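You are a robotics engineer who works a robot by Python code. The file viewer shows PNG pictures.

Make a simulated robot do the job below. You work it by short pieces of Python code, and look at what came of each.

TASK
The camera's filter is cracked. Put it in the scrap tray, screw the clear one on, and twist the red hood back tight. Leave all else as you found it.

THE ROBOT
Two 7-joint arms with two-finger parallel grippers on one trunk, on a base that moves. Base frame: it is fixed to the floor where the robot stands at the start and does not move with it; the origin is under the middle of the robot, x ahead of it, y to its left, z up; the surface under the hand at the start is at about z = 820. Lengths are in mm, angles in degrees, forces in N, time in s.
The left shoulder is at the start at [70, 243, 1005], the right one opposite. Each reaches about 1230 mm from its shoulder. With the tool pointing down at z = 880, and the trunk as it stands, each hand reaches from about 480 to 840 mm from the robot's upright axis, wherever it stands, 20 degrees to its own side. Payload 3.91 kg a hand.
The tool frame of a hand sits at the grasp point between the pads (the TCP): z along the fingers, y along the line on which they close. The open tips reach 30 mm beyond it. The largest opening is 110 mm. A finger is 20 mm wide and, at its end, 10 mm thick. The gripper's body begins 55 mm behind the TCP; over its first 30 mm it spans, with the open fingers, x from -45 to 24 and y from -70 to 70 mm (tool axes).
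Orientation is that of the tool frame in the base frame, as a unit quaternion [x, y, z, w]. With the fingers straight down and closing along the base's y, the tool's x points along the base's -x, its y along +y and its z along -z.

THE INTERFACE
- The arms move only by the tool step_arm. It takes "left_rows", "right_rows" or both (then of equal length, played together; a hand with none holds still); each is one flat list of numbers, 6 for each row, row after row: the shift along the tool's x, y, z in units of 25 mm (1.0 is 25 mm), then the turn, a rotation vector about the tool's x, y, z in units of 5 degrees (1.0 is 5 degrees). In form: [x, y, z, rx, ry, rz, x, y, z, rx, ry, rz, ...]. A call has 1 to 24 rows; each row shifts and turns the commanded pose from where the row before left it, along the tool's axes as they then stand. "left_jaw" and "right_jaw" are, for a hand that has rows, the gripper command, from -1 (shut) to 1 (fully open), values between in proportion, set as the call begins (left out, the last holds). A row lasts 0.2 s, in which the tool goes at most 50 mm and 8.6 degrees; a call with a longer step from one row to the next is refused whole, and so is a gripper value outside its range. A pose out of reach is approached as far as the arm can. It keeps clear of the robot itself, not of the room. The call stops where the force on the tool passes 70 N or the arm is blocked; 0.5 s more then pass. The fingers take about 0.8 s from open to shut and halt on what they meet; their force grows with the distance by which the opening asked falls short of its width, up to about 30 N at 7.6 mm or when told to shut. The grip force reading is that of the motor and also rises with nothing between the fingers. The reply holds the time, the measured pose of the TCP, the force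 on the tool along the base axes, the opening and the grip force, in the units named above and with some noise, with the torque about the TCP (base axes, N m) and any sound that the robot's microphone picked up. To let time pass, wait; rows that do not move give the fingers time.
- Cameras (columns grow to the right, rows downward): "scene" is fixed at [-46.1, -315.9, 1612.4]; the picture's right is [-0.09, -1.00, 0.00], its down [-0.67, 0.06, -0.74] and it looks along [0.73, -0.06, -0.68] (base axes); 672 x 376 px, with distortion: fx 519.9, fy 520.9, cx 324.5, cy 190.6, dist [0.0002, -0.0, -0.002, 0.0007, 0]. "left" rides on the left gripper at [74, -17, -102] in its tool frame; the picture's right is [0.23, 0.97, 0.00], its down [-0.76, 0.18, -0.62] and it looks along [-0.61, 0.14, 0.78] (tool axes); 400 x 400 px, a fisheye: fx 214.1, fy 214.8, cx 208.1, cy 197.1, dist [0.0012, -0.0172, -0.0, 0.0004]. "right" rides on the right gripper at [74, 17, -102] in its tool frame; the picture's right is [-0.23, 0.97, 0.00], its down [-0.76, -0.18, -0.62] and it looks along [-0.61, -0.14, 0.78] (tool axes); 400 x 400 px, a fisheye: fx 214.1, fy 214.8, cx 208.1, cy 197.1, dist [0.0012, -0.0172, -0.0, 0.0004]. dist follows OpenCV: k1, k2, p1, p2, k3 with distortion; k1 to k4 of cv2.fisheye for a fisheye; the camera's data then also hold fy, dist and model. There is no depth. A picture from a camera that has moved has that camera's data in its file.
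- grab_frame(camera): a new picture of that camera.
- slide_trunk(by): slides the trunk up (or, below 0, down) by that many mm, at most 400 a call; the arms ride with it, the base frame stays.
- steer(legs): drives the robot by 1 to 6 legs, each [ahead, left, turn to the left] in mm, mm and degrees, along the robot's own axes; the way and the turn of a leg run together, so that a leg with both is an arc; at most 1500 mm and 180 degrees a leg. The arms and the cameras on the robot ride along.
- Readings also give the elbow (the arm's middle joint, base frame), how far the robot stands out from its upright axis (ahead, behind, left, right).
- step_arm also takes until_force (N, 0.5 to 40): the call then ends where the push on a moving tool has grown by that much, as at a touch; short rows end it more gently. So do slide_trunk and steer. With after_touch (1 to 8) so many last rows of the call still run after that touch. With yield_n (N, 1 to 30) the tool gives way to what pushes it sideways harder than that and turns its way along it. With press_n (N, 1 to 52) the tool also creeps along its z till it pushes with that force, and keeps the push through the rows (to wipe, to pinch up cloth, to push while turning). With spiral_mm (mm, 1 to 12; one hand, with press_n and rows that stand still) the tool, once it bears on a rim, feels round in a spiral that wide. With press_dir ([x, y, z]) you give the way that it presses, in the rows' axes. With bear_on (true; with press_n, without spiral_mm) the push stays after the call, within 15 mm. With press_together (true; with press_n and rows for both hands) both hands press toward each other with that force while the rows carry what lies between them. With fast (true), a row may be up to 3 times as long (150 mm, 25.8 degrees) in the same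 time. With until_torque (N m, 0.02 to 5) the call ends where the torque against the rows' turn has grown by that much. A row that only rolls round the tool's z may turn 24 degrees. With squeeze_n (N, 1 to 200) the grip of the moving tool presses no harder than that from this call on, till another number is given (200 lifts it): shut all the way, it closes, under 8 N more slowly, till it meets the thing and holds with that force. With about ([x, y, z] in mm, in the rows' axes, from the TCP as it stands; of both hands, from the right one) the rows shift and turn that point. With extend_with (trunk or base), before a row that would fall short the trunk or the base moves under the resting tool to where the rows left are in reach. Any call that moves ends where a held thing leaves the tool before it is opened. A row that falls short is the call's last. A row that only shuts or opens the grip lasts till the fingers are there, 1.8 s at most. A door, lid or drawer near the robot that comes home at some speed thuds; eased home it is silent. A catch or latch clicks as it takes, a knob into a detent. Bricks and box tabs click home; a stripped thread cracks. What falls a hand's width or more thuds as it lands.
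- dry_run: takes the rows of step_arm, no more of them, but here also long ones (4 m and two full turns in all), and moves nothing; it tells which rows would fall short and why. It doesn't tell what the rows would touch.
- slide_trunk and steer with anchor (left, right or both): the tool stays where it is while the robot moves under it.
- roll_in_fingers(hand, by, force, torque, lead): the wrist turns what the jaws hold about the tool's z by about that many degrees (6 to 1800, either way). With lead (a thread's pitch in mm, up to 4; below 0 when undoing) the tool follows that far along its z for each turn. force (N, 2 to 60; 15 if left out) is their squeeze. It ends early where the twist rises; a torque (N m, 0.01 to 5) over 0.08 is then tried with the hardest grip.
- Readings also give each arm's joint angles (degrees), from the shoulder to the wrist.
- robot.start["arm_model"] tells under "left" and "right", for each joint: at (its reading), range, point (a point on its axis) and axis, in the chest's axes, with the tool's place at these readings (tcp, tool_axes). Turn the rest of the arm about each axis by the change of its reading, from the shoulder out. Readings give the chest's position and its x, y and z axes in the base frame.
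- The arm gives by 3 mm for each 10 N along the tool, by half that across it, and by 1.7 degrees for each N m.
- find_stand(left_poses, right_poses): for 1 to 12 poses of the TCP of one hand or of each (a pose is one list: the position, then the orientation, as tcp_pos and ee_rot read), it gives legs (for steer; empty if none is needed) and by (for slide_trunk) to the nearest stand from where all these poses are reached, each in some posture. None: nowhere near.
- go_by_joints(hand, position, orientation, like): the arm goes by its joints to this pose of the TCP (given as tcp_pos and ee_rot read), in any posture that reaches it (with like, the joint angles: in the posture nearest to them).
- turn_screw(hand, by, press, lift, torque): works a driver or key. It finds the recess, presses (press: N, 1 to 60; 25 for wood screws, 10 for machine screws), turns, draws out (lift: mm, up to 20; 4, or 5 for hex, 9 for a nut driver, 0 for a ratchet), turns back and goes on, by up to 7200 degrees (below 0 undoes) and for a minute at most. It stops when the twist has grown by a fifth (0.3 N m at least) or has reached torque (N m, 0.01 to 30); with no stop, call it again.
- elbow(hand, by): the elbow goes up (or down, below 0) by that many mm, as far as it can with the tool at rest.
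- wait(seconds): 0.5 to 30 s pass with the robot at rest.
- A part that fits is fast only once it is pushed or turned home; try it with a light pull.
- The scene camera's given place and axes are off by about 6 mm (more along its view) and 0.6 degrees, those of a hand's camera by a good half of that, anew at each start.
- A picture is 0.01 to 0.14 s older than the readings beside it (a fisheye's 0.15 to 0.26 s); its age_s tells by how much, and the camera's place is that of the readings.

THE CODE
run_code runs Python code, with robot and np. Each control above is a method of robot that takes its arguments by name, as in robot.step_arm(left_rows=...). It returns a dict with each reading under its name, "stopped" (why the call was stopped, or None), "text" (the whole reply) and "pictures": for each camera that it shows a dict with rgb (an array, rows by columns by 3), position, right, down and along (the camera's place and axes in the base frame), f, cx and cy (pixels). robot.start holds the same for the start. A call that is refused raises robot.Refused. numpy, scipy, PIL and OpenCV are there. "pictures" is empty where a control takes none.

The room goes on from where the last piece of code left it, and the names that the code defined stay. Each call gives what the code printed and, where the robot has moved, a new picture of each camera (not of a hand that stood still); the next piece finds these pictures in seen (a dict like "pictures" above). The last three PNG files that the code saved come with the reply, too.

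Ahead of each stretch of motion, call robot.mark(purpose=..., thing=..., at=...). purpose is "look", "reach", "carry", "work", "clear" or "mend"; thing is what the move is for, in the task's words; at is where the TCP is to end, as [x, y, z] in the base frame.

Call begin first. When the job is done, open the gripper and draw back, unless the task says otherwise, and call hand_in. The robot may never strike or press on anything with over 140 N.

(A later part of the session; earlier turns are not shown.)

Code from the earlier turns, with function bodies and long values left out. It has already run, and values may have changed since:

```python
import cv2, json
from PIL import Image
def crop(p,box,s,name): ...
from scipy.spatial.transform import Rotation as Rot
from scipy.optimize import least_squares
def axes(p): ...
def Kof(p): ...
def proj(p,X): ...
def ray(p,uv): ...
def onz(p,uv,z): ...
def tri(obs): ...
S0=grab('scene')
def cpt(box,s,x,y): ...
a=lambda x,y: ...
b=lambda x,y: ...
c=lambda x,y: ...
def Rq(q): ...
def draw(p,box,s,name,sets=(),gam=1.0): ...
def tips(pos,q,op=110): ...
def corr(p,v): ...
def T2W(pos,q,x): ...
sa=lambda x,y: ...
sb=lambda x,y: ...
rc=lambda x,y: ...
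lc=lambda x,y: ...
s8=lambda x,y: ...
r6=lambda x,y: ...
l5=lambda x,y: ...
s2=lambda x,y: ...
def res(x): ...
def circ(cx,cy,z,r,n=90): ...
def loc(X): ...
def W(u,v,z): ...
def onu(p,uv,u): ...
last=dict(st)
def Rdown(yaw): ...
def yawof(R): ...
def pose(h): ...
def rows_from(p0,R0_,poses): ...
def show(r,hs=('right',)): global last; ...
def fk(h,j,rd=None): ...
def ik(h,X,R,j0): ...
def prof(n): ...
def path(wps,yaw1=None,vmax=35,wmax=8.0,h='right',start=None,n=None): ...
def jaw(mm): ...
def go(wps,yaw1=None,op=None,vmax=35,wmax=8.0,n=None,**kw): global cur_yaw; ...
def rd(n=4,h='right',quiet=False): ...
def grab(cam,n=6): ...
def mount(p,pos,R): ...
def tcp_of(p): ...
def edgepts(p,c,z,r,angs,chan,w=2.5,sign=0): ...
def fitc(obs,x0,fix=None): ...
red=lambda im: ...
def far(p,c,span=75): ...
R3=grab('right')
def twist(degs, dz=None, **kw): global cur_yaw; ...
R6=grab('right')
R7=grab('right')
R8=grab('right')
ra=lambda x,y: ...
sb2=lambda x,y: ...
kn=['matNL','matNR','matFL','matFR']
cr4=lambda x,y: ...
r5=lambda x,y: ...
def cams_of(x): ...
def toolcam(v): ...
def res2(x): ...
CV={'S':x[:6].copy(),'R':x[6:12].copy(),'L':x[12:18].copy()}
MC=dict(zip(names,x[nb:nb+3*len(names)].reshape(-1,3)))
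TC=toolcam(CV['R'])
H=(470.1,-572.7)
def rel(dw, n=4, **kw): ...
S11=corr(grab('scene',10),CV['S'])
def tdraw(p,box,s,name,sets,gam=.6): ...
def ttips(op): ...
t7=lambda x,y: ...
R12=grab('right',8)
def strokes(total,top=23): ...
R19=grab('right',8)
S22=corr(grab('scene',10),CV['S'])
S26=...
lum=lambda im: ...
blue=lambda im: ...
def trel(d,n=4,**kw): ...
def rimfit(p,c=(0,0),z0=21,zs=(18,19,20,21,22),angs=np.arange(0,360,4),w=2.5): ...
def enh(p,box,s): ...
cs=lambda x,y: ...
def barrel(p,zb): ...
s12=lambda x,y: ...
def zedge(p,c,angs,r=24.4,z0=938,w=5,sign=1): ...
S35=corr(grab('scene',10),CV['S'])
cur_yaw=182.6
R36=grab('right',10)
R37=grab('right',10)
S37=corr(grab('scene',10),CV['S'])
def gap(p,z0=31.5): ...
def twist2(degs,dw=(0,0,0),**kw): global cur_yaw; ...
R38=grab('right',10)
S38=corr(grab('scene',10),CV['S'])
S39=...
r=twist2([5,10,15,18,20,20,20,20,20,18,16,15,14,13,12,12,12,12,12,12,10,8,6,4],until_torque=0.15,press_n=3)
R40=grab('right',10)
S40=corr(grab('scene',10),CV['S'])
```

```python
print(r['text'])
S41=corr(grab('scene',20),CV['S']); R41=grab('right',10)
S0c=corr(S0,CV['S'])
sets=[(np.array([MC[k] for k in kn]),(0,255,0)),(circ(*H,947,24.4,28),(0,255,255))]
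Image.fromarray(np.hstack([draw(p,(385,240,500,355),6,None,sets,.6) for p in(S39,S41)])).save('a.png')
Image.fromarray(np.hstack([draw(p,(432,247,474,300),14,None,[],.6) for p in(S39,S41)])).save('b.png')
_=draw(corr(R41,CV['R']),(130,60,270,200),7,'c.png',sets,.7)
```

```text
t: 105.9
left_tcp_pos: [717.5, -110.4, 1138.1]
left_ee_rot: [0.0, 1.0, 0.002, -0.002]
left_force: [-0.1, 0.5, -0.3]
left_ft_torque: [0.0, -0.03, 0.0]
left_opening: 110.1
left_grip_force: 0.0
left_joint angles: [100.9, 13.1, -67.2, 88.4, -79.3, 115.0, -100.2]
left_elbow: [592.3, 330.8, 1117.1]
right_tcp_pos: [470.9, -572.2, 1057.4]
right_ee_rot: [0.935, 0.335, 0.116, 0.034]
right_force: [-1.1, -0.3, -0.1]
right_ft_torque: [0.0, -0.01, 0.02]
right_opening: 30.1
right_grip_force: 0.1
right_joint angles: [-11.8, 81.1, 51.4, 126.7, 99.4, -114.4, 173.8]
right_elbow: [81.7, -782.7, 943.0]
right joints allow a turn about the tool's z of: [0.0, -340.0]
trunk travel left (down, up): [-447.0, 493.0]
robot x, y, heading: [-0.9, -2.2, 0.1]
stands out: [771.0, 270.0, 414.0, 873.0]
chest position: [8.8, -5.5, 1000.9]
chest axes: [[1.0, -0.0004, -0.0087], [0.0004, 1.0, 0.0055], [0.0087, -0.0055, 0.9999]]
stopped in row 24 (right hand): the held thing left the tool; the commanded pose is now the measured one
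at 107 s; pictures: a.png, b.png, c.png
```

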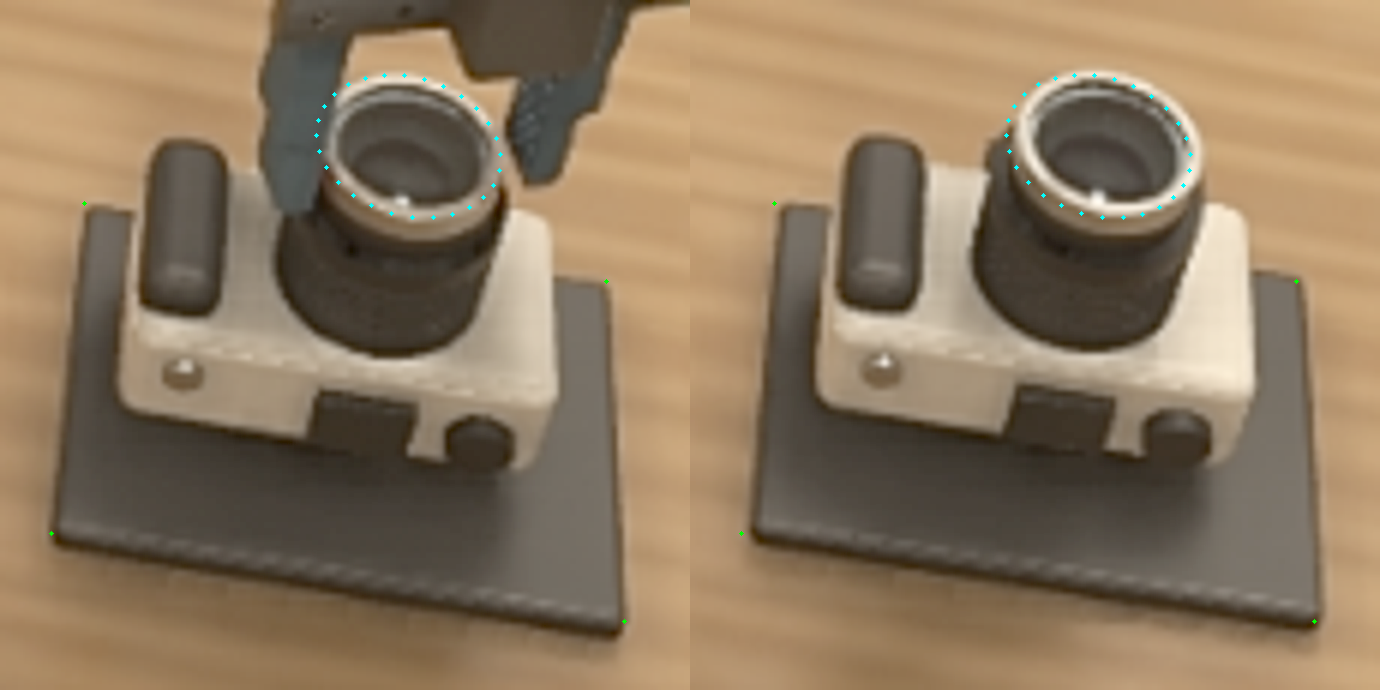

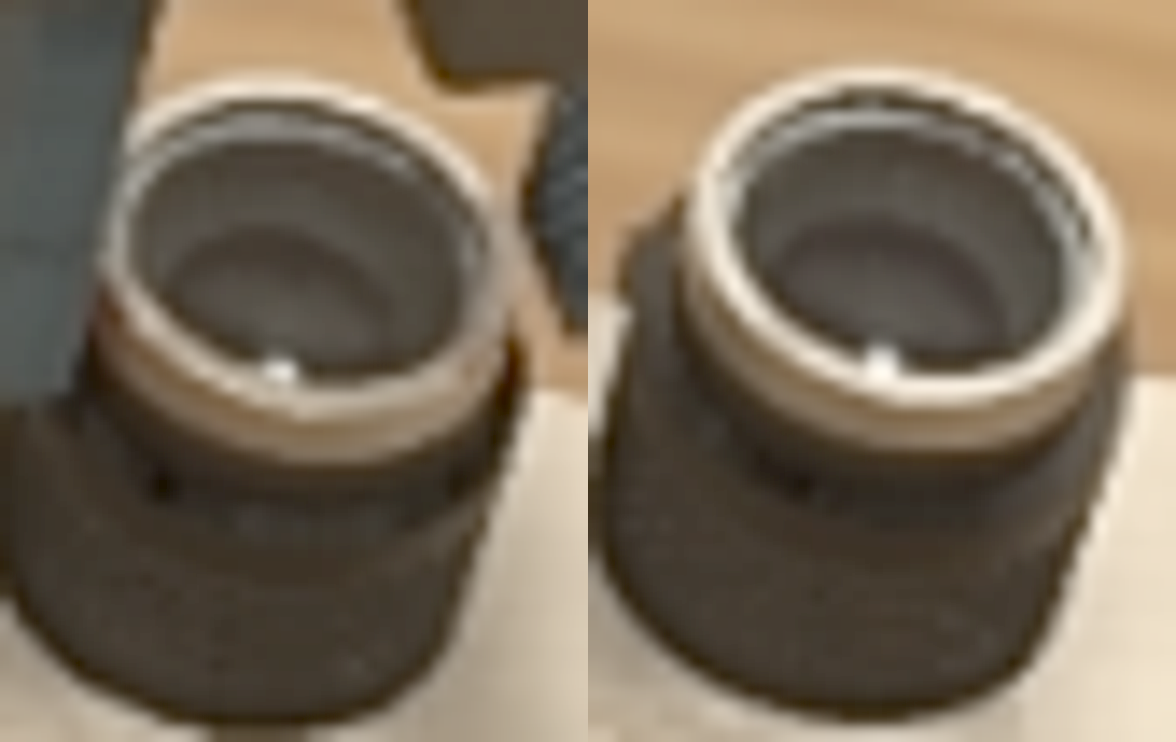

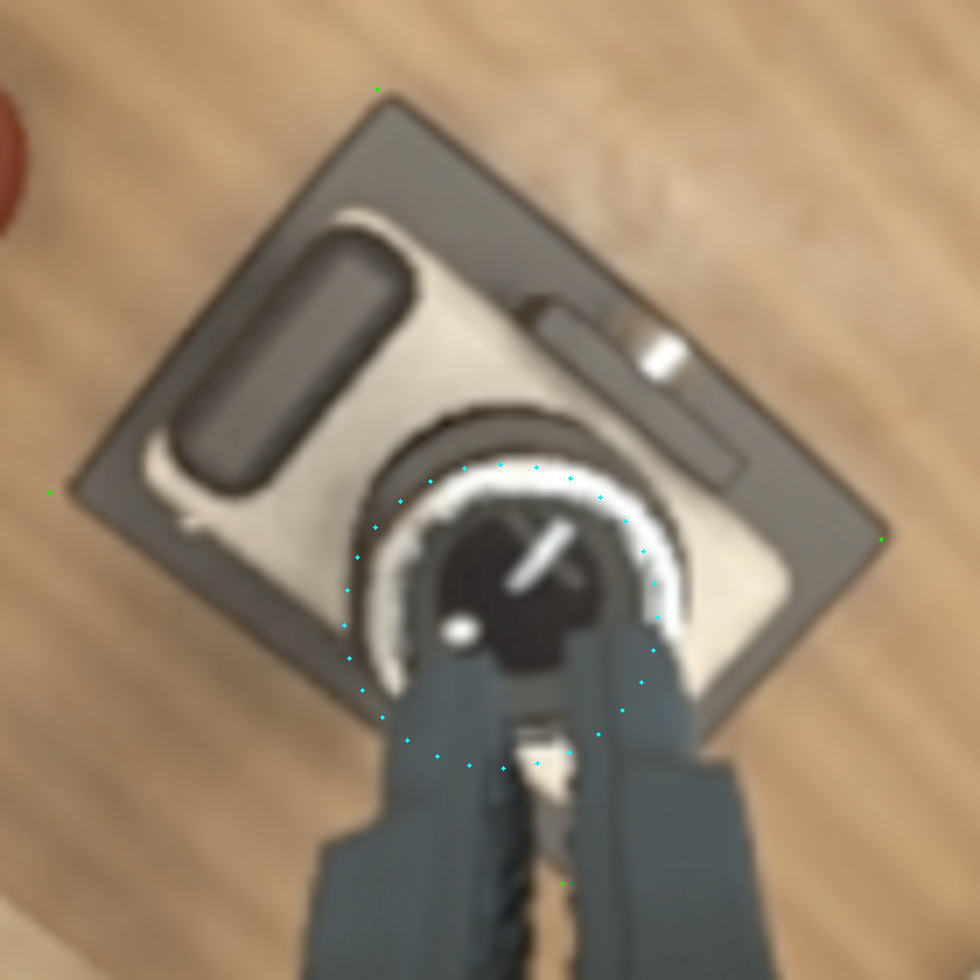

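```python
def shift(p1,p2,pts3):
    g1,g2=[cv2.cvtColor(p['rgb'],cv2.COLOR_RGB2GRAY) for p in(p1,p2)]
    u=proj(p1,pts3).astype(np.float32).reshape(-1,1,2); q,_,_=cv2.calcOpticalFlowPyrLK(g1,g2,u,None,winSize=(9,9),maxLevel=1)
    return np.array([onz(p2,q[i],X[2])[0]-X for i,X in enumerate(pts3)])[:,:2]
P3=np.array([MC[k] for k in kn]+[MC['button'],W(-38,-31,869),W(-19,54,902)])
D=shift(S26,S41,P3[[2,4,6]]); print(D)
D=shift(S39,S41,P3); print(D)
Cn=P3[:,:2]-H
o4=least_squares(lambda v:(v[:2]+v[2]*np.c_[-Cn[:,1],Cn[:,0]]-D).ravel(),np.zeros(3),loss='soft_l1',f_scale=.3); print(o4.x[:2],np.degrees(o4.x[2]))
H0=H; H=(H0[0]+o4.x[0],H0[1]+o4.x[1]); print(H)
print(zedge(S41,H,np.arange(120,216,15)),zedge(S39,H0,np.arange(120,216,15)),zedge(S11,H0,np.arange(165,216,15)))
print(fitc([(S41,edgepts(S41,H,947,24.5,np.arange(0,360,6),blue,3,-1))],[*H,947,24.5],{2:947}))
j,e=ik('right',np.array([H[0],H[1],1040]),Rdown(100),np.array([35,115,-25,125,112,-88,-75.])); print(j,e,fk('right',j)[2][3])
j0=np.array(last['right_joint angles'])
for s in np.linspace(0,1,7):
    p_,R_,P_=fk('right',j0+(j-j0)*s); print(round(s,2),p_,np.round(R_[:2,2]*57.3,1),P_[3])
```

```text
[[ 0.27 -1.6 ]
 [ 1.42 -2.77]
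 [ 1.17 -2.18]]
[[ 0.76 -3.02]
 [ 2.   -2.33]
 [ 0.38 -1.49]
 [ 2.   -2.01]
 [ 1.07 -2.75]
 [ 0.26 -1.87]
 [ 0.86 -2.82]]
[ 1.28 -2.28] 0.41671391594825186
(np.float64(471.38196577349123), np.float64(-574.9847278549578))
[938.7 938.4 938.3 937.9 938.  936.9 935.8] [938.7 938.6 938.4 937.8 937.4 937.2 936.3] [937.2 937.1 936.4 935.5]
(array([ 471.25, -575.99,  947.  ,   24.43]), 0.25119972549886144)
[ 29.53 113.17 -15.48 122.35 115.34 -92.13 -76.23] 0.0022930535952152145 [   1.86 -745.06 1195.57]
0.0 [ 462.59 -566.4  1063.85] [14.1  0.7] [  82.18 -782.5   942.09]
0.17 [ 485.59 -537.74 1064.46] [11.5  0.6] [  98.22 -785.03  988.65]
0.33 [ 499.19 -520.02 1062.13] [ 8.7 -0. ] [ 102.09 -783.81 1036.65]
0.5 [ 504.49 -515.06 1057.64] [ 5.9 -0.8] [  93.74 -779.08 1083.65]
0.67 [ 501.9  -523.32 1052.04] [ 3.4 -1.3] [  73.59 -771.   1127.26]
0.83 [ 491.13 -543.96 1046.13] [ 1.3 -1.1] [  42.53 -759.66 1165.24]
1.0 [ 471.38 -574.99 1040.  ] [ 0. -0.] [   1.86 -745.06 1195.57]
at 107 s; pictures: none, as the robot has not moved
```

```python
H=(471.4,-575.2)
robot.mark(purpose='mend',thing='clear filter',at=[H[0],H[1],970])
q=Rot.from_matrix(Rdown(100)).as_quat()
r=show(robot.go_by_joints(hand='right',position=[H[0],H[1],1035.],orientation=[float(v) for v in q],like=[float(v) for v in j])); cur_yaw=100.
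```

```text
t 113.3 stopped None
right [ 471.3 -575.5 1036.2] yaw 99.8 z-axis [0.07 0.09] F [-0.4, -0.3, -0.1] T [0.01, -0.03, -0.03] open 0.0 grip 4.3 
  j [32.1, 112.0, -16.7, 123.2, 114.7, -93.3, -75.2] elbow [-2.7, -748.4, 1187.2]
at 113 s; pictures: scene, right
```

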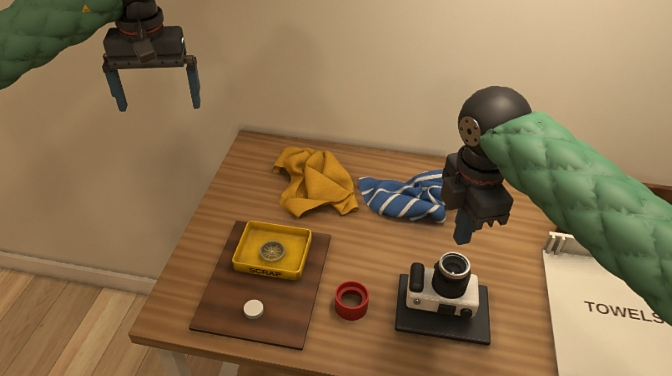

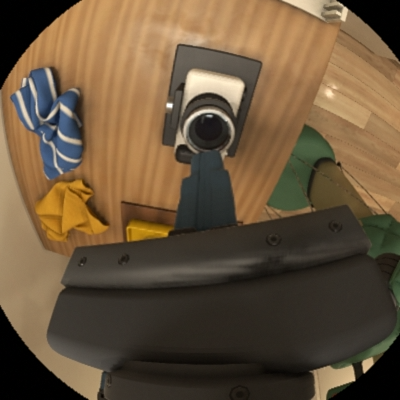

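```python
d=np.array([0.1,0.3,971-1036.0])@Rdown(cur_yaw); s=np.diff(np.r_[0,prof(9)]); rows=[]
for k in s: rows+=list(d*k/25)+[0,0,0]
r=show(robot.step_arm(right_rows=[float(v) for v in rows]+[0]*6,right_jaw=jaw(62)))
R42=grab('right',10); print(gap(R42),tcp_of(R42)[0],np.round(tcp_of(R42)[1][:2,2]*57.3,2))
pp,U=barrel(R42,78.5); print(fitc([(pp,U)],[0,0,78.5,28.5],{2:78.5,3:28.5})); _=rimfit(R42,z0=23,angs=np.arange(124,237,4),zs=(23,24))
Image.fromarray(np.hstack([tdraw(p,(158,102,260,206),6,None,[],.55) for p in(R36,R42)])).save('b.png')
```

```text
t 115.4 stopped None
right [ 471.3 -573.9  971.9] yaw 99.8 z-axis [-0.15 -0.18] F [0.7, -0.3, -0.3] T [-0.02, 0.03, 0.0] open 62.4 grip 0.0 
  j [32.5, 112.0, -24.0, 126.2, 110.5, -87.3, -74.7] elbow [-1.5, -748.4, 1179.4]
  >> right joints allow a turn about the tool's z of: [270.0, -100.0]
(np.float64(34.0), np.float64(10.34)) [ 472.   -575.2   970.79] [-0.24 -0.07]
(array([ 1.36,  0.1 , 78.5 , 28.5 ]), 0.12958334472186092)
   23 (array([ 0.23,  0.06, 23.  , 22.74]), 0.248938249419883)
   24 (array([-0.36, -0.08, 24.  , 22.93]), 0.2509383795696069)
at 115 s; pictures: scene, right, b.png
```

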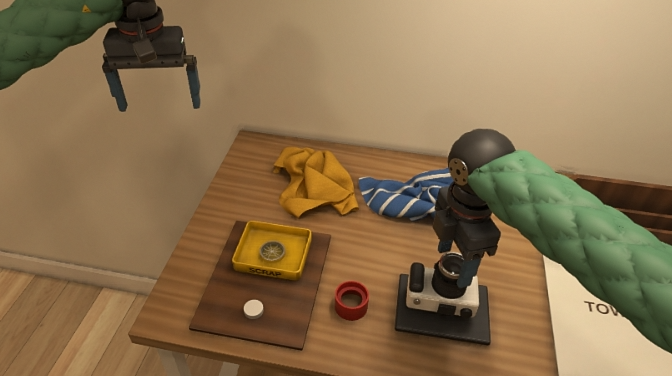

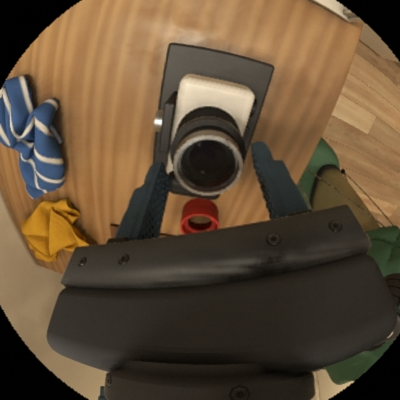

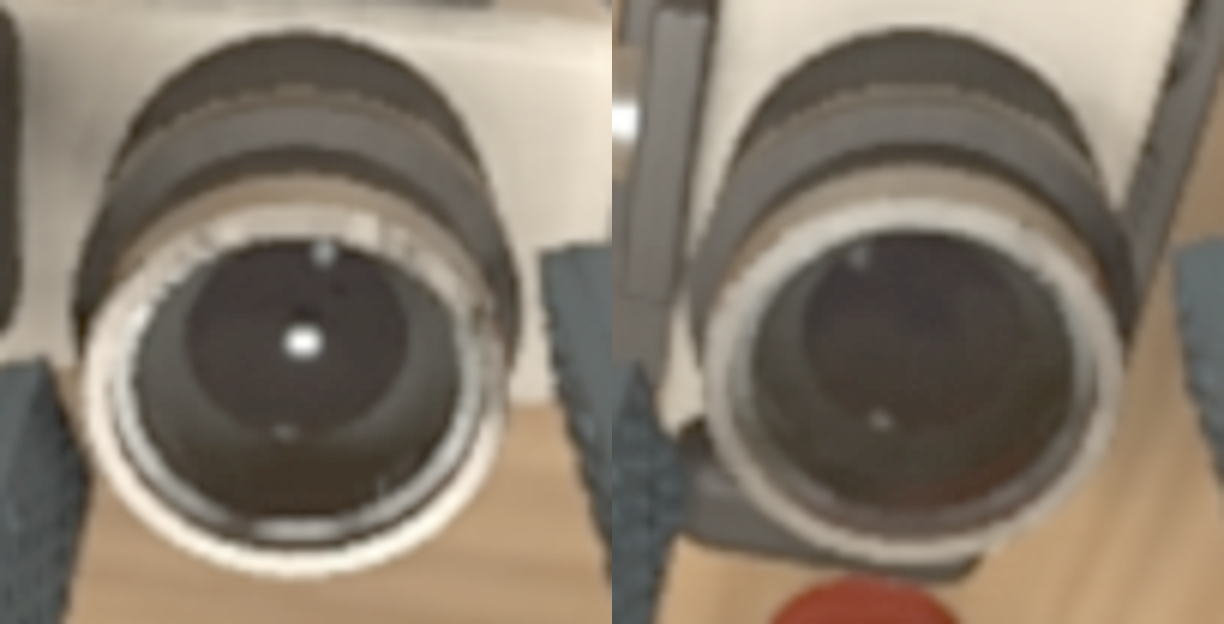

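```python
robot.mark(purpose='work',thing='clear filter',at=[H[0],H[1],970])
r=show(robot.step_arm(right_rows=[0.2/25,-0.1/25,1.2/25,0,0,0]+[0]*6*4,right_jaw=-1,squeeze_n=20))
def room():
    v=last.get("right joints allow a turn about the tool's z of"); return v
print(room())
r=twist2([3,5,7,8,9]+[10]*16+[7,4],until_torque=0.15,press_n=3)
R43=grab('right',10); S43=corr(grab('scene',10),CV['S']); print(gap(R43),cur_yaw,zedge(S43,H,np.arange(120,216,15)))
Image.fromarray(np.hstack([tdraw(p,(158,102,260,206),6,None,[],.55) for p in(R42,R43)])).save('b.png')
```

```text
t 116.5 stopped None
right [ 471.6 -575.3  969.3] yaw 100.0 z-axis [ 0. -0.] F [0.1, -1.1, 0.5] T [0.01, -0.08, 0.03] open 48.0 grip 17.5 
  j [32.9, 112.1, -24.6, 126.3, 110.4, -86.9, -74.8] elbow [-4.4, -747.5, 1174.3]
  >> right joints allow a turn about the tool's z of: [270.0, -100.0]
[270.0, -100.0]
t 117.4 stopped stopped in row 2 (right hand): the torque grew by the amount asked; the commanded pose is now the measured one
right [ 471.7 -575.2  969.7] yaw 99.1 z-axis [-0.09  0.07] F [-1.0, -0.3, -0.8] T [-0.02, 0.04, -0.1] open 48.1 grip 17.6 
  j [32.7, 112.0, -24.3, 126.2, 110.6, -87.1, -74.0] elbow [-1.5, -747.6, 1175.0]
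  >> right joints allow a turn about the tool's z of: [270.0, -100.0] | stopped in row 2 (right hand): the torque grew by the amount asked; the commanded pose is now the measured one
(np.float64(31.3), np.float64(8.88)) 99.08329314388735 [938.4 938.2 938.2 937.7 935.4 934.3 942.6]
at 117 s; pictures: scene, right, b.png
```

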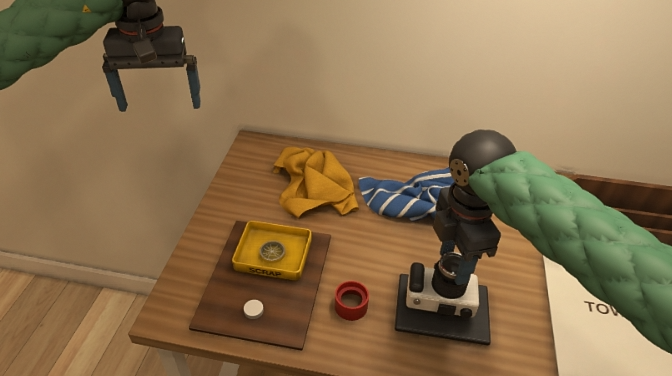

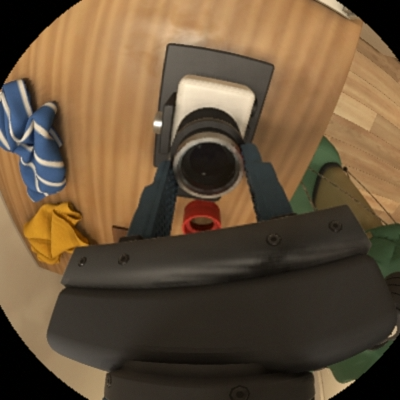

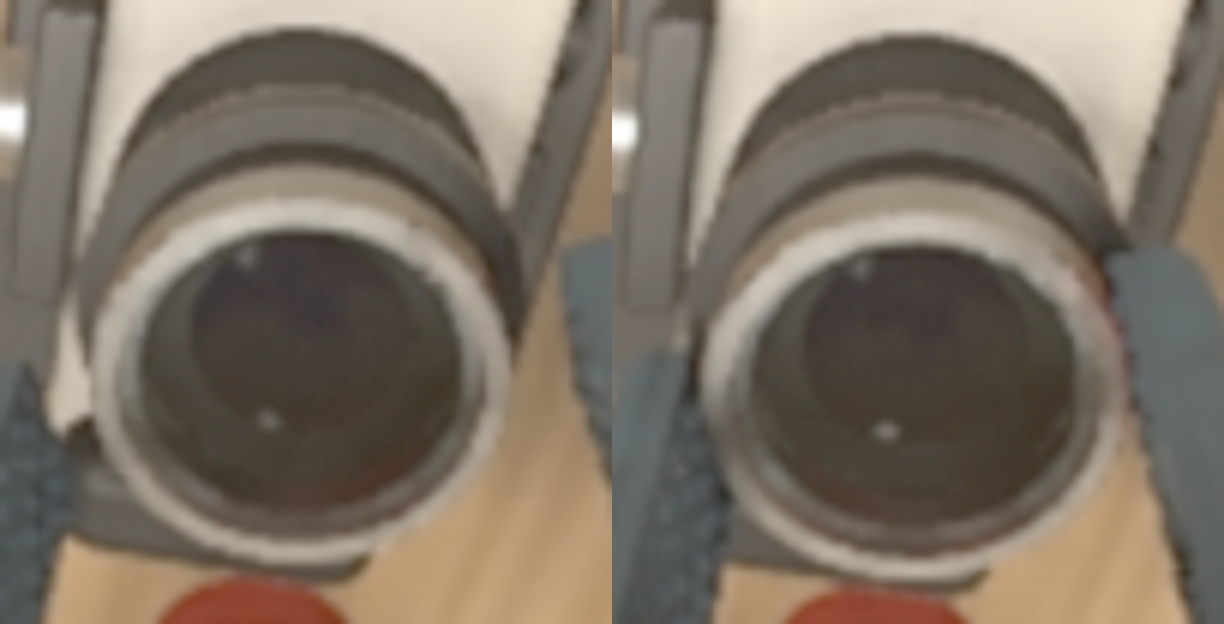

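```python
def rel_z(p,c):
    aa=np.arange(165,211,7.5); return round(float(np.nanmean(zedge(p,c,aa,z0=937.5,w=4))-np.nanmean(zedge(p,c,aa,r=28.5,z0=892,w=5,sign=-1))),2)
print('ring above barrel foot: tight old',rel_z(S11,H0),'old 640 out',rel_z(S22,H0),'start',rel_z(S35,H0),'320 in',rel_z(S39,H0),'now',rel_z(S41,H))
r=show(robot.step_arm(right_rows=[0]*6+[0,0,-2/25,0,0,0],right_jaw=jaw(54)))
r=show(robot.step_arm(right_rows=[0]*6,right_jaw=-1,squeeze_n=20))
R44=grab('right',10); print(gap(R44,33))
r=twist2([1,2,2,3,3,4,5,6]+[7]*16,until_torque=0.25,press_n=2)
R45=grab('right',10); print(gap(R45,33),cur_yaw)
Image.fromarray(np.hstack([tdraw(p,(158,102,260,206),6,None,[],.55) for p in(R44,R45)])).save('b.png')
```

```text
ring above barrel foot: tight old 48.06 old 640 out 49.3 start 49.79 320 in 48.69 now 48.16
t 118.5 stopped None
right [ 471.3 -574.5  970.2] yaw 99.1 z-axis [-0.17  0.15] F [0.4, 0.0, -0.6] T [0.01, -0.01, 0.01] open 54.2 grip 0.1 
  j [32.8, 112.0, -24.2, 126.2, 110.8, -87.2, -74.0] elbow [-3.5, -749.4, 1181.4]
  >> right joints allow a turn about the tool's z of: [270.0, -100.0]
t 119.3 stopped None
right [ 472.5 -573.9  971.9] yaw 99.1 z-axis [-0.01  0.16] F [1.9, -1.4, 0.6] T [-0.03, -0.08, -0.02] open 47.9 grip 17.4 
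  j [33.0, 112.1, -24.5, 126.1, 110.8, -87.0, -74.1] elbow [-7.0, -749.0, 1178.3]
  >> right joints allow a turn about the tool's z of: [270.0, -100.0]
(np.float64(32.5), np.float64(9.04))
t 123.1 stopped stopped in row 15 (right hand): the torque grew by the amount asked; the commanded pose is now the measured one
right [ 472.2 -574.2  971.6] yaw 29.7 z-axis [0.08 0.14] F [-0.9, -0.3, -1.0] T [-0.03, -0.02, -0.08] open 47.6 grip 16.9 
  j [25.9, 119.2, -22.7, 126.2, 114.5, -79.2, -7.9] elbow [-9.9, -718.8, 1244.8]
  >> right joints allow a turn about the tool's z of: [200.0, -170.0] | stopped in row 15 (right hand): the torque grew by the amount asked; the commanded pose is now the measured one
(np.float64(31.0), np.float64(9.54)) 29.65631656719251
at 123 s; pictures: scene, right, b.png
```

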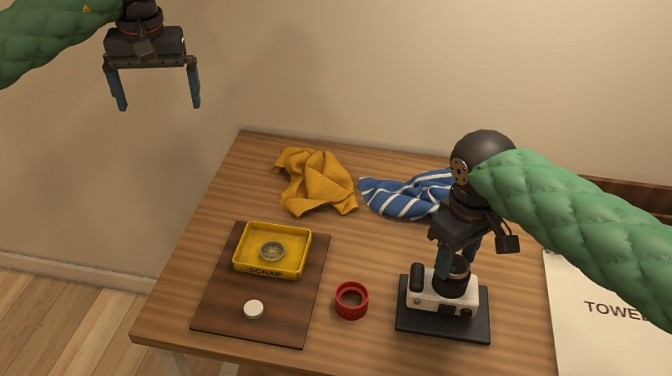

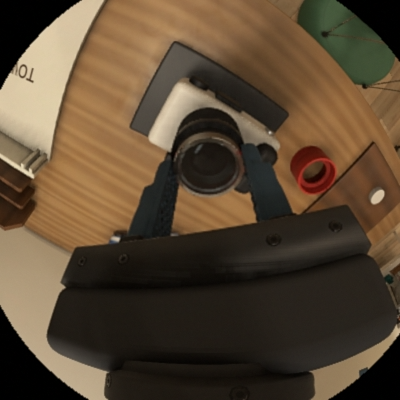

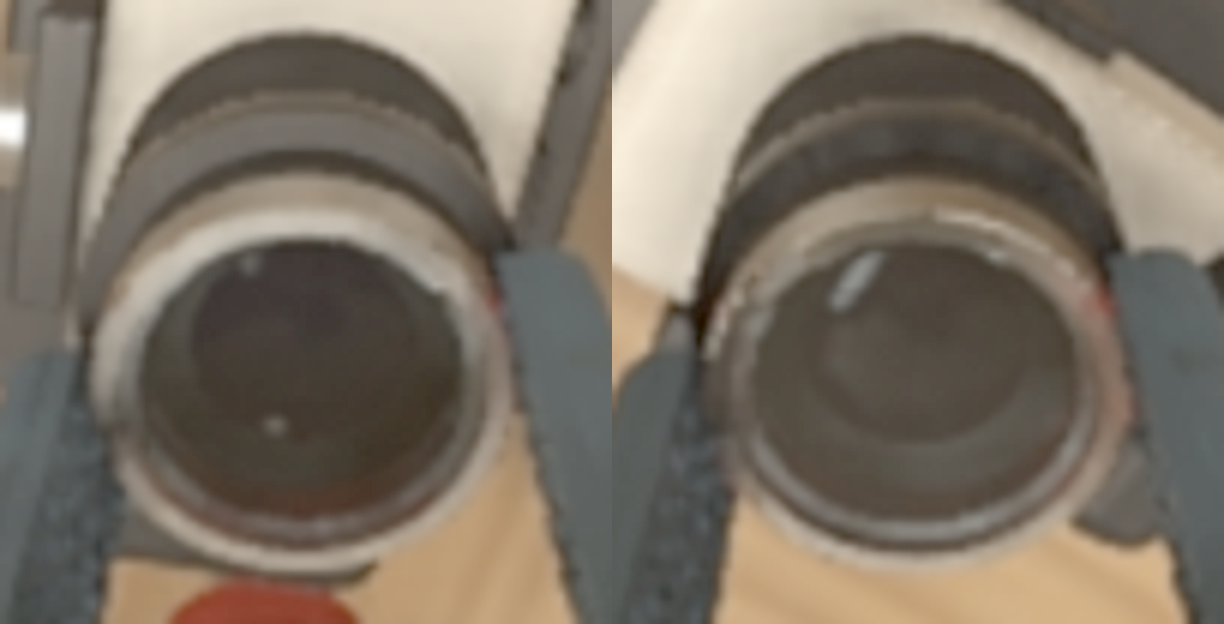

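```python
y0=cur_yaw
r=twist2([1]*4+[1.5]*12,until_torque=0.45)
print('turned',y0-cur_yaw)
S46=corr(grab('scene',10),CV['S']); print(rel_z(S46,H), shift(S41,S46,P3+[1.3,-2.3,0]).T)
```

```text
t 126.2 stopped stopped in row 7 (right hand): the torque grew by the amount asked; the commanded pose is now the measured one
right [ 472.9 -574.   971.5] yaw 23.3 z-axis [0.04 0.36] F [-1.4, -1.2, -0.2] T [-0.04, 0.05, -0.04] open 47.6 grip 16.8 
  j [25.1, 119.9, -22.6, 126.1, 115.1, -78.4, -2.0] elbow [-8.5, -715.0, 1247.4]
  >> right joints allow a turn about the tool's z of: [190.0, -170.0] | stopped in row 7 (right hand): the torque grew by the amount asked; the commanded pose is now the measured one
turned 6.339015811369798
48.17 [[ 0.11  0.05  0.28  0.05  0.32  0.45  0.75]
 [ 0.83 -0.14  0.2   0.03 -0.16 -0.14  0.46]]
at 126 s; pictures: scene, right
```

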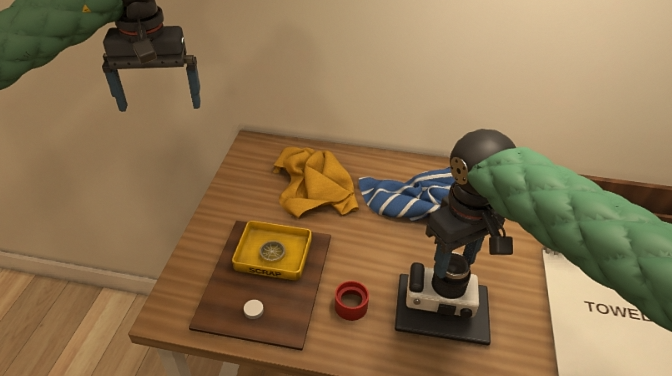

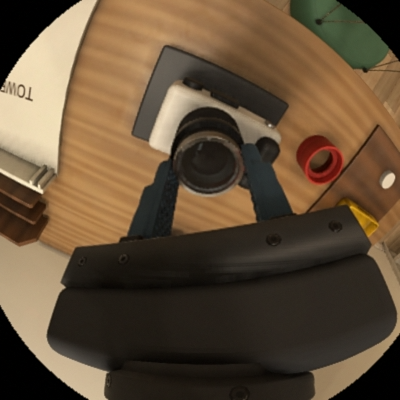

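```python
robot.mark(purpose='clear',thing='clear filter',at=[472,-572,1000])
r=show(robot.step_arm(right_rows=[0]*6*2,right_jaw=jaw(76)))
robot.mark(purpose='reach',thing='red hood',at=[493,-415.7,854])
wps=[(473,-570,995),(482,-500,1000),(491,-430,950),(493,-415.7,892)]
rows,_=path(wps,0); d=robot.dry_run(right_rows=rows)['text']; print(len(rows)//6,d[:200])
if 'every row' in d:
    r=show(robot.step_arm(right_rows=rows+[0]*6)); cur_yaw=0.
    R47=grab('right',10)
    def hoodfit(p,z,c=(0,0)):
        pp=dict(TC,rgb=p['rgb']); U=edgepts(pp,c,z+12,18,np.arange(130,231,4),red,3,1)
        U2=edgepts(pp,c,z+36.5,29.3,np.arange(-60,61,4),red,3,-1); U3=edgepts(pp,c,z,29.3,np.arange(115,246,4),lambda im:im[...,1]/(im.sum(2)+20),2,1)
        return fitc([(pp,U2)],[0,0,z+36.5,29.3],{2:z+36.5,3:29.3})[0],fitc([(pp,U3)],[0,0,z,29.3],{2:z,3:29.3})[0]
    zt=last['right_tcp_pos'][2]-853.5+0.8
    print(hoodfit(R8,.8),hoodfit(R47,zt),tcp_of(R47)[0])
    _=tdraw(R47,(140,85,280,225),7,'a.png',[(circ(0,0,zt,29.3),(0,255,0)),(circ(0,0,zt+36.5,29.3),(0,255,255))])
```

```text
t 126.9 stopped None
right [ 472.7 -575.   971.4] yaw 23.3 z-axis [0.04 0.36] F [0.7, -0.6, -0.1] T [0.03, 0.0, 0.03] open 75.4 grip 0.0 
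  j [25.1, 119.8, -22.5, 126.0, 115.1, -78.5, -2.0] elbow [-8.5, -715.0, 1247.4]
  >> right joints allow a turn about the tool's z of: [190.0, -170.0]
12 every row is in reach
t 129.7 stopped None
right [ 492.7 -416.   891.3] yaw 0.1 z-axis [-0.11 -0.11] F [0.5, 0.6, 0.3] T [0.0, -0.01, 0.01] open 75.4 grip 0.1 
  j [-3.7, 125.4, -0.8, 136.6, 112.4, -61.8, 41.9] elbow [127.4, -684.7, 1310.8]
  >> right joints allow a turn about the tool's z of: [140.0, -220.0]
(array([-0.15,  0.06, 37.3 , 29.3 ]), array([ 0.56,  0.06,  0.8 , 29.3 ])) (array([-1.13,  0.28, 75.1 , 29.3 ]), array([ 0.46,  0.34, 38.6 , 29.3 ])) [ 493.23 -415.57  891.02]
at 130 s; pictures: scene, right, a.png
```

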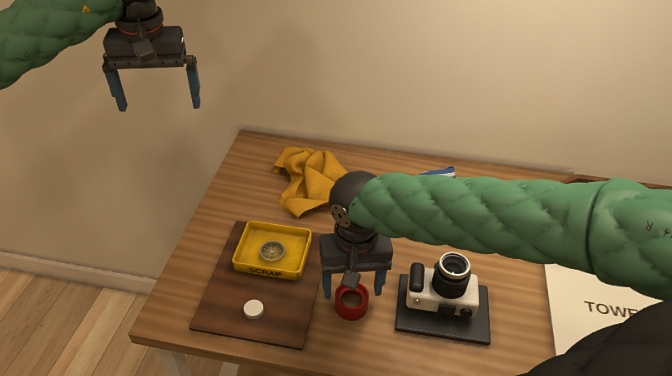

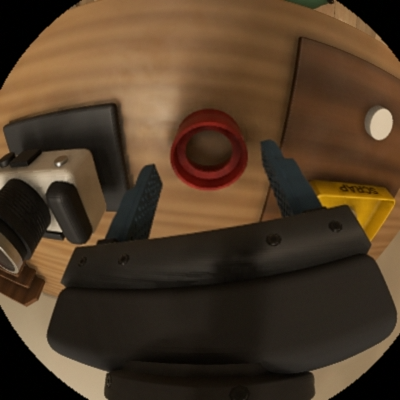

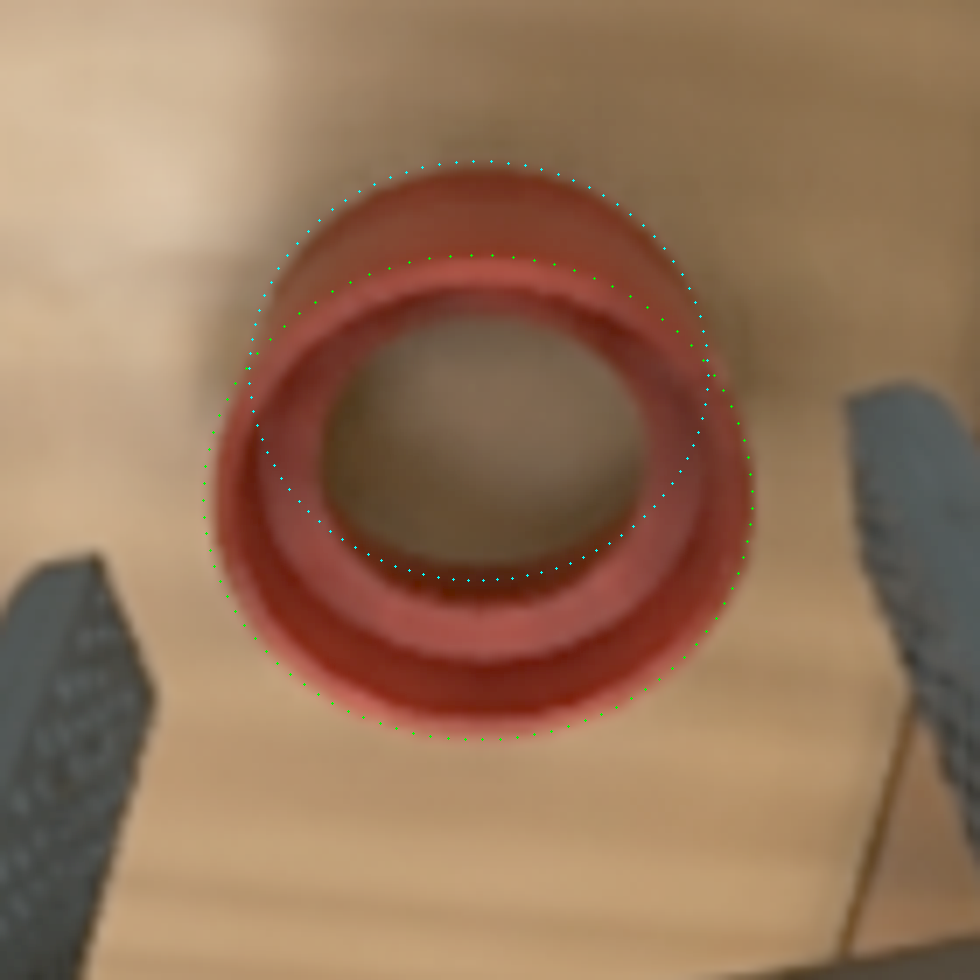

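```python
d=np.array([-0.4,0.25,37.3]); s=np.diff(np.r_[0,prof(5)]); rows=[]
for k in s: rows+=list(d*k/25)+[0,0,0]
r=show(robot.step_arm(right_rows=[float(v) for v in rows]))
r=show(robot.step_arm(right_rows=[0]*6,right_jaw=-1,squeeze_n=20))
R48=grab('right',10); print(hoodfit(R8,.8),hoodfit(R48,.8))
if 57<last['right_opening']<60:
    robot.mark(purpose='carry',thing='red hood',at=[471.7,-574.8,970])
    wps=[(492.5,-417,890),(489,-440,965),(480,-520,1005),(471.7,-574.8,997)]
    rows,_=path(wps,100); d=robot.dry_run(right_rows=rows)['text']; print(len(rows)//6,d[:200])
    if 'every row' in d:
        r=show(robot.step_arm(right_rows=rows+[0]*12)); cur_yaw=100.
        R49=grab('right',10); S49=corr(grab('scene',10),CV['S']); print(tcp_of(R49)[0],np.round(tcp_of(R49)[1][:2,2]*57.3,2))
        Image.fromarray(np.hstack([tdraw(p,(140,85,280,225),4,None,[],.55) for p in(R7,R49)])).save('a.png')
        print(hoodfit(R49,.8),hoodfit(R7,.8))
        for nm,zb in(('R6',81.3),('R7',107),('R49',104),('R49',105),('R44',78.5)):
            pp,U=barrel(globals()[nm],zb); print(nm,fitc([(pp,U)],[0,0,zb,28.5],{2:zb,3:28.5}))
```

```text
t 131.2 stopped None
right [ 492.  -416.3  854.2] yaw 0.2 z-axis [-0.11 -0.11] F [1.2, -1.1, 0.2] T [0.03, 0.0, -0.02] open 75.4 grip 0.0 
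  j [-7.8, 125.3, -1.5, 137.3, 108.1, -58.1, 44.1] elbow [147.8, -684.1, 1302.6]
  >> right joints allow a turn about the tool's z of: [140.0, -220.0]
t 132.4 stopped None
right [ 492.5 -416.5  854.6] yaw 0.1 z-axis [0.11 0.11] F [-0.1, -0.2, 1.0] T [-0.01, 0.02, -0.03] open 58.1 grip 17.7 
  j [-7.6, 125.1, -1.6, 137.3, 108.1, -58.1, 44.0] elbow [149.0, -686.5, 1304.5]
  >> right joints allow a turn about the tool's z of: [140.0, -220.0]
(array([-0.15,  0.06, 37.3 , 29.3 ]), array([ 0.56,  0.06,  0.8 , 29.3 ])) (array([-1.54,  0.1 , 37.3 , 29.3 ]), array([ 0.01,  0.67,  0.8 , 29.3 ]))
16 every row is in reach
t 136.1 stopped None
right [ 472.5 -573.7  998.2] yaw 100.0 z-axis [-0.16 -0.01] F [0.4, 0.0, 0.5] T [0.02, -0.01, -0.02] open 58.1 grip 17.7 
  j [34.1, 110.5, -21.5, 125.2, 111.5, -91.4, -74.2] elbow [0.2, -753.5, 1165.1]
  >> right joints allow a turn about the tool's z of: [270.0, -100.0]
[ 471.61 -573.82  996.  ] [-0.11  0.08]
(array([-0.73,  0.23, 37.3 , 29.3 ]), array([ 1.53, -0.74,  0.8 , 29.3 ])) (array([ 0.16, -0.55, 37.3 , 29.3 ]), array([ 0.63,  0.5 ,  0.8 , 29.3 ]))
R6 (array([ 0.86,  0.26, 81.3 , 28.5 ]), 0.12081784967513237)
R7 (array([  0.61,   0.76, 107.  ,  28.5 ]), 0.10303588084843159)
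R49 (array([  1.72,   0.7 , 104.  ,  28.5 ]), 0.12217079183646239)
R49 (array([  1.54,   0.65, 105.  ,  28.5 ]), 0.12895847336698177)
R44 (array([ 0.76,  0.25, 78.5 , 28.5 ]), 0.09278649557661517)
at 136 s; pictures: scene, right, a.png
```

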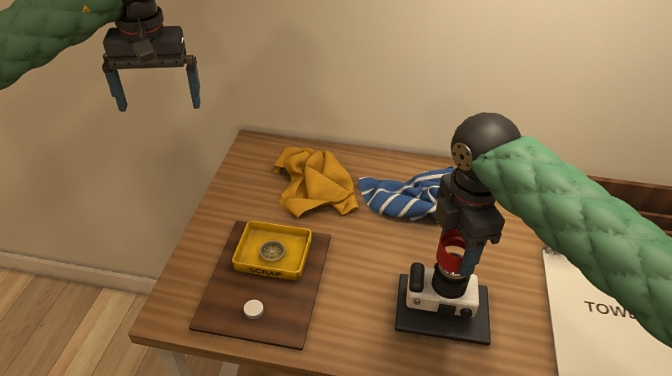

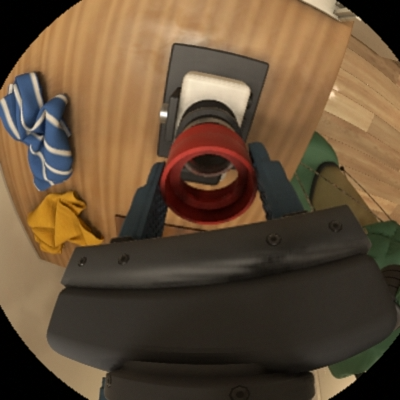

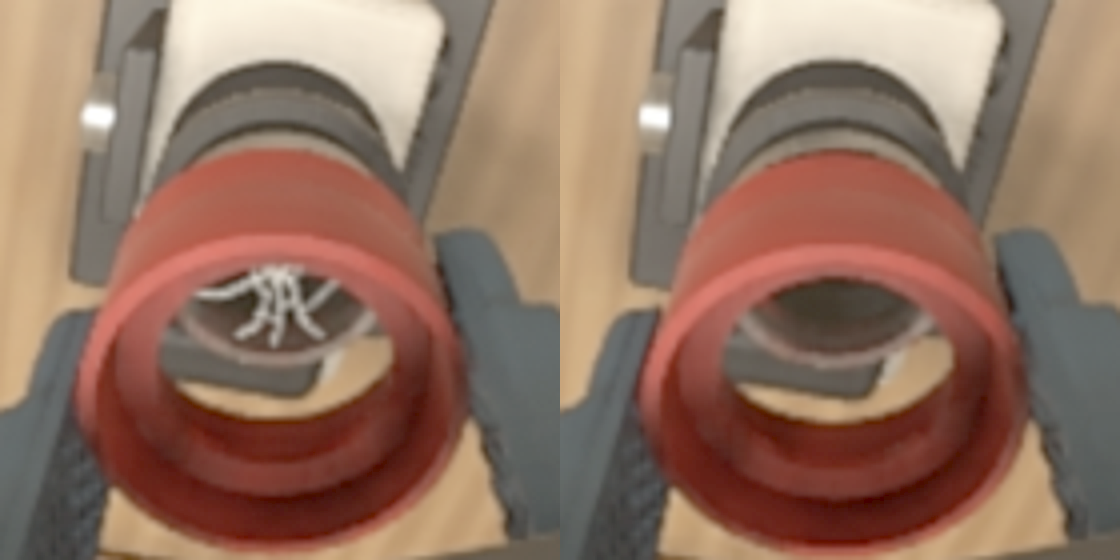

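```python
rows=[0.55/25,0.05/25,4.5/25,0,0,0]*2+[0,0,3/25,0,0,0]*3+[0,0,2/25,0,0,0]*8
r=show(robot.step_arm(right_rows=rows,until_force=4))
R50=grab('right',10); S50=corr(grab('scene',10),CV['S']); print(tcp_of(R50)[0])
Image.fromarray(np.hstack([tdraw(p,(140,85,280,225),4,None,[],.55) for p in(R6,R50)])).save('a.png')
Image.fromarray(np.hstack([draw(p,(425,235,485,305),10,None,[],.55) for p in(S0c,S50)])).save('b.png')
pp,U=barrel(R50,76); print(fitc([(pp,U)],[0,0,76,28.5],{2:76,3:28.5}))
```

```text
t 139.1 stopped stopped in row 12 (right hand): the force on the tool changed by as much as was asked; the commanded pose now lies on the row's line, as far along as the tool got
right [ 472.4 -574.8  966.5] yaw 100.0 z-axis [-0.16 -0.01] F [-1.2, -1.1, -1.2] T [0.02, 0.0, 0.04] open 58.1 grip 17.5 
  j [34.5, 110.6, -25.4, 126.2, 109.5, -88.4, -74.3] elbow [-1.3, -755.3, 1161.4]
  >> right joints allow a turn about the tool's z of: [270.0, -100.0] | stopped in row 12 (right hand): the force on the tool changed by as much as was asked; the commanded pose now lies on the row's line, as far along as the tool got
[ 471.26 -576.59  967.11]
(array([-0.71,  0.09, 76.  , 28.5 ]), 0.1347846345465193)
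at 139 s; pictures: scene, right, a.png, b.png
```

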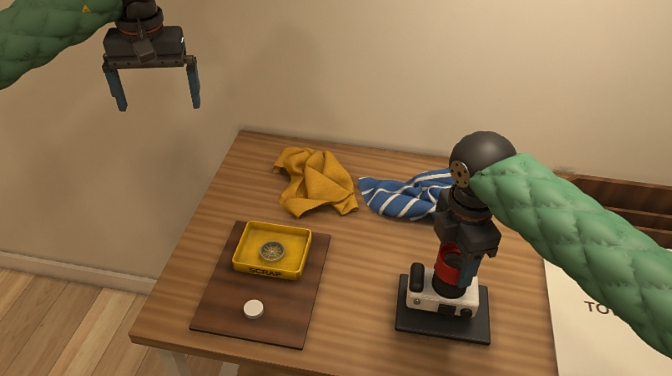

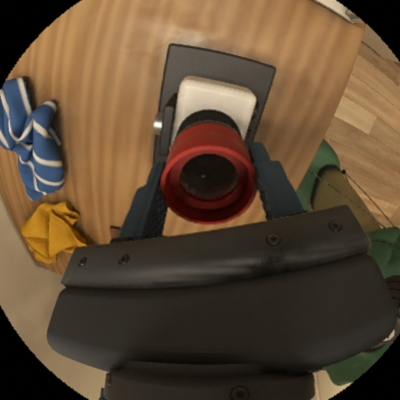

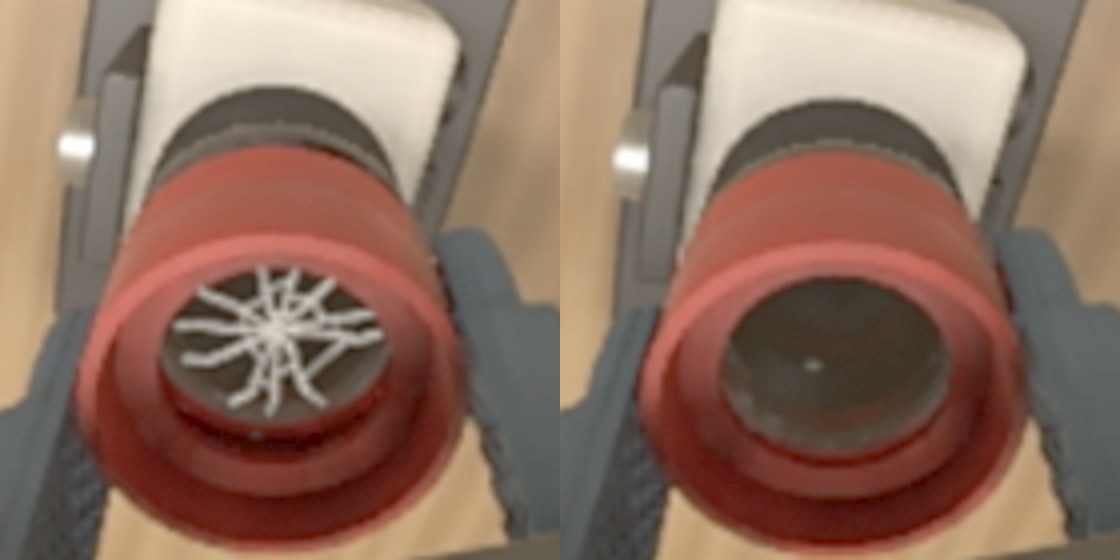

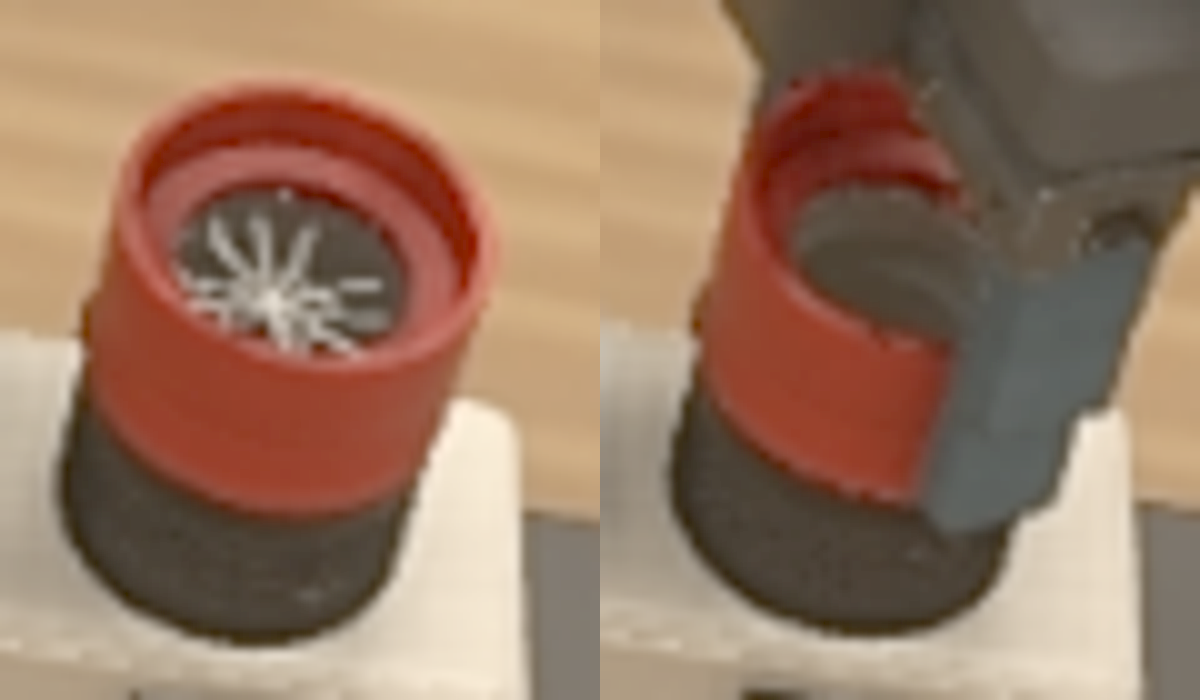

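```python
robot.mark(purpose='work',thing='red hood',at=[472,-575,965])
degs=[3,6,9]+[10]*19+[8,4]; assert sum(degs)<room()[0]-30
y0=cur_yaw
r=twist2(degs,until_torque=0.25,press_n=4); print('turned',y0-cur_yaw)
R51=grab('right',10); S51=corr(grab('scene',10),CV['S']); print(tcp_of(R51)[0])
Image.fromarray(np.hstack([tdraw(p,(140,85,280,225),4,None,[],.55) for p in(R3,R51)])).save('a.png')
Image.fromarray(np.hstack([draw(p,(425,235,485,305),10,None,[],.55) for p in(S0c,S51)])).save('b.png')
```

```text
t 142.0 stopped stopped in row 12 (right hand): the torque grew by the amount asked; the commanded pose is now the measured one
right [ 472.5 -575.9  965.6] yaw 4.8 z-axis [-0.11 -0.  ] F [0.0, -0.6, 0.2] T [0.0, -0.03, -0.12] open 57.5 grip 15.6 
  j [24.9, 119.7, -22.8, 126.3, 114.5, -78.3, 16.8] elbow [-3.5, -719.9, 1248.7]
  >> right joints allow a turn about the tool's z of: [170.0, -190.0] | stopped in row 12 (right hand): the torque grew by the amount asked; the commanded pose is now the measured one
turned 95.18517712160819
[ 473.29 -576.89  965.24]
at 142 s; pictures: scene, right, a.png, b.png
```

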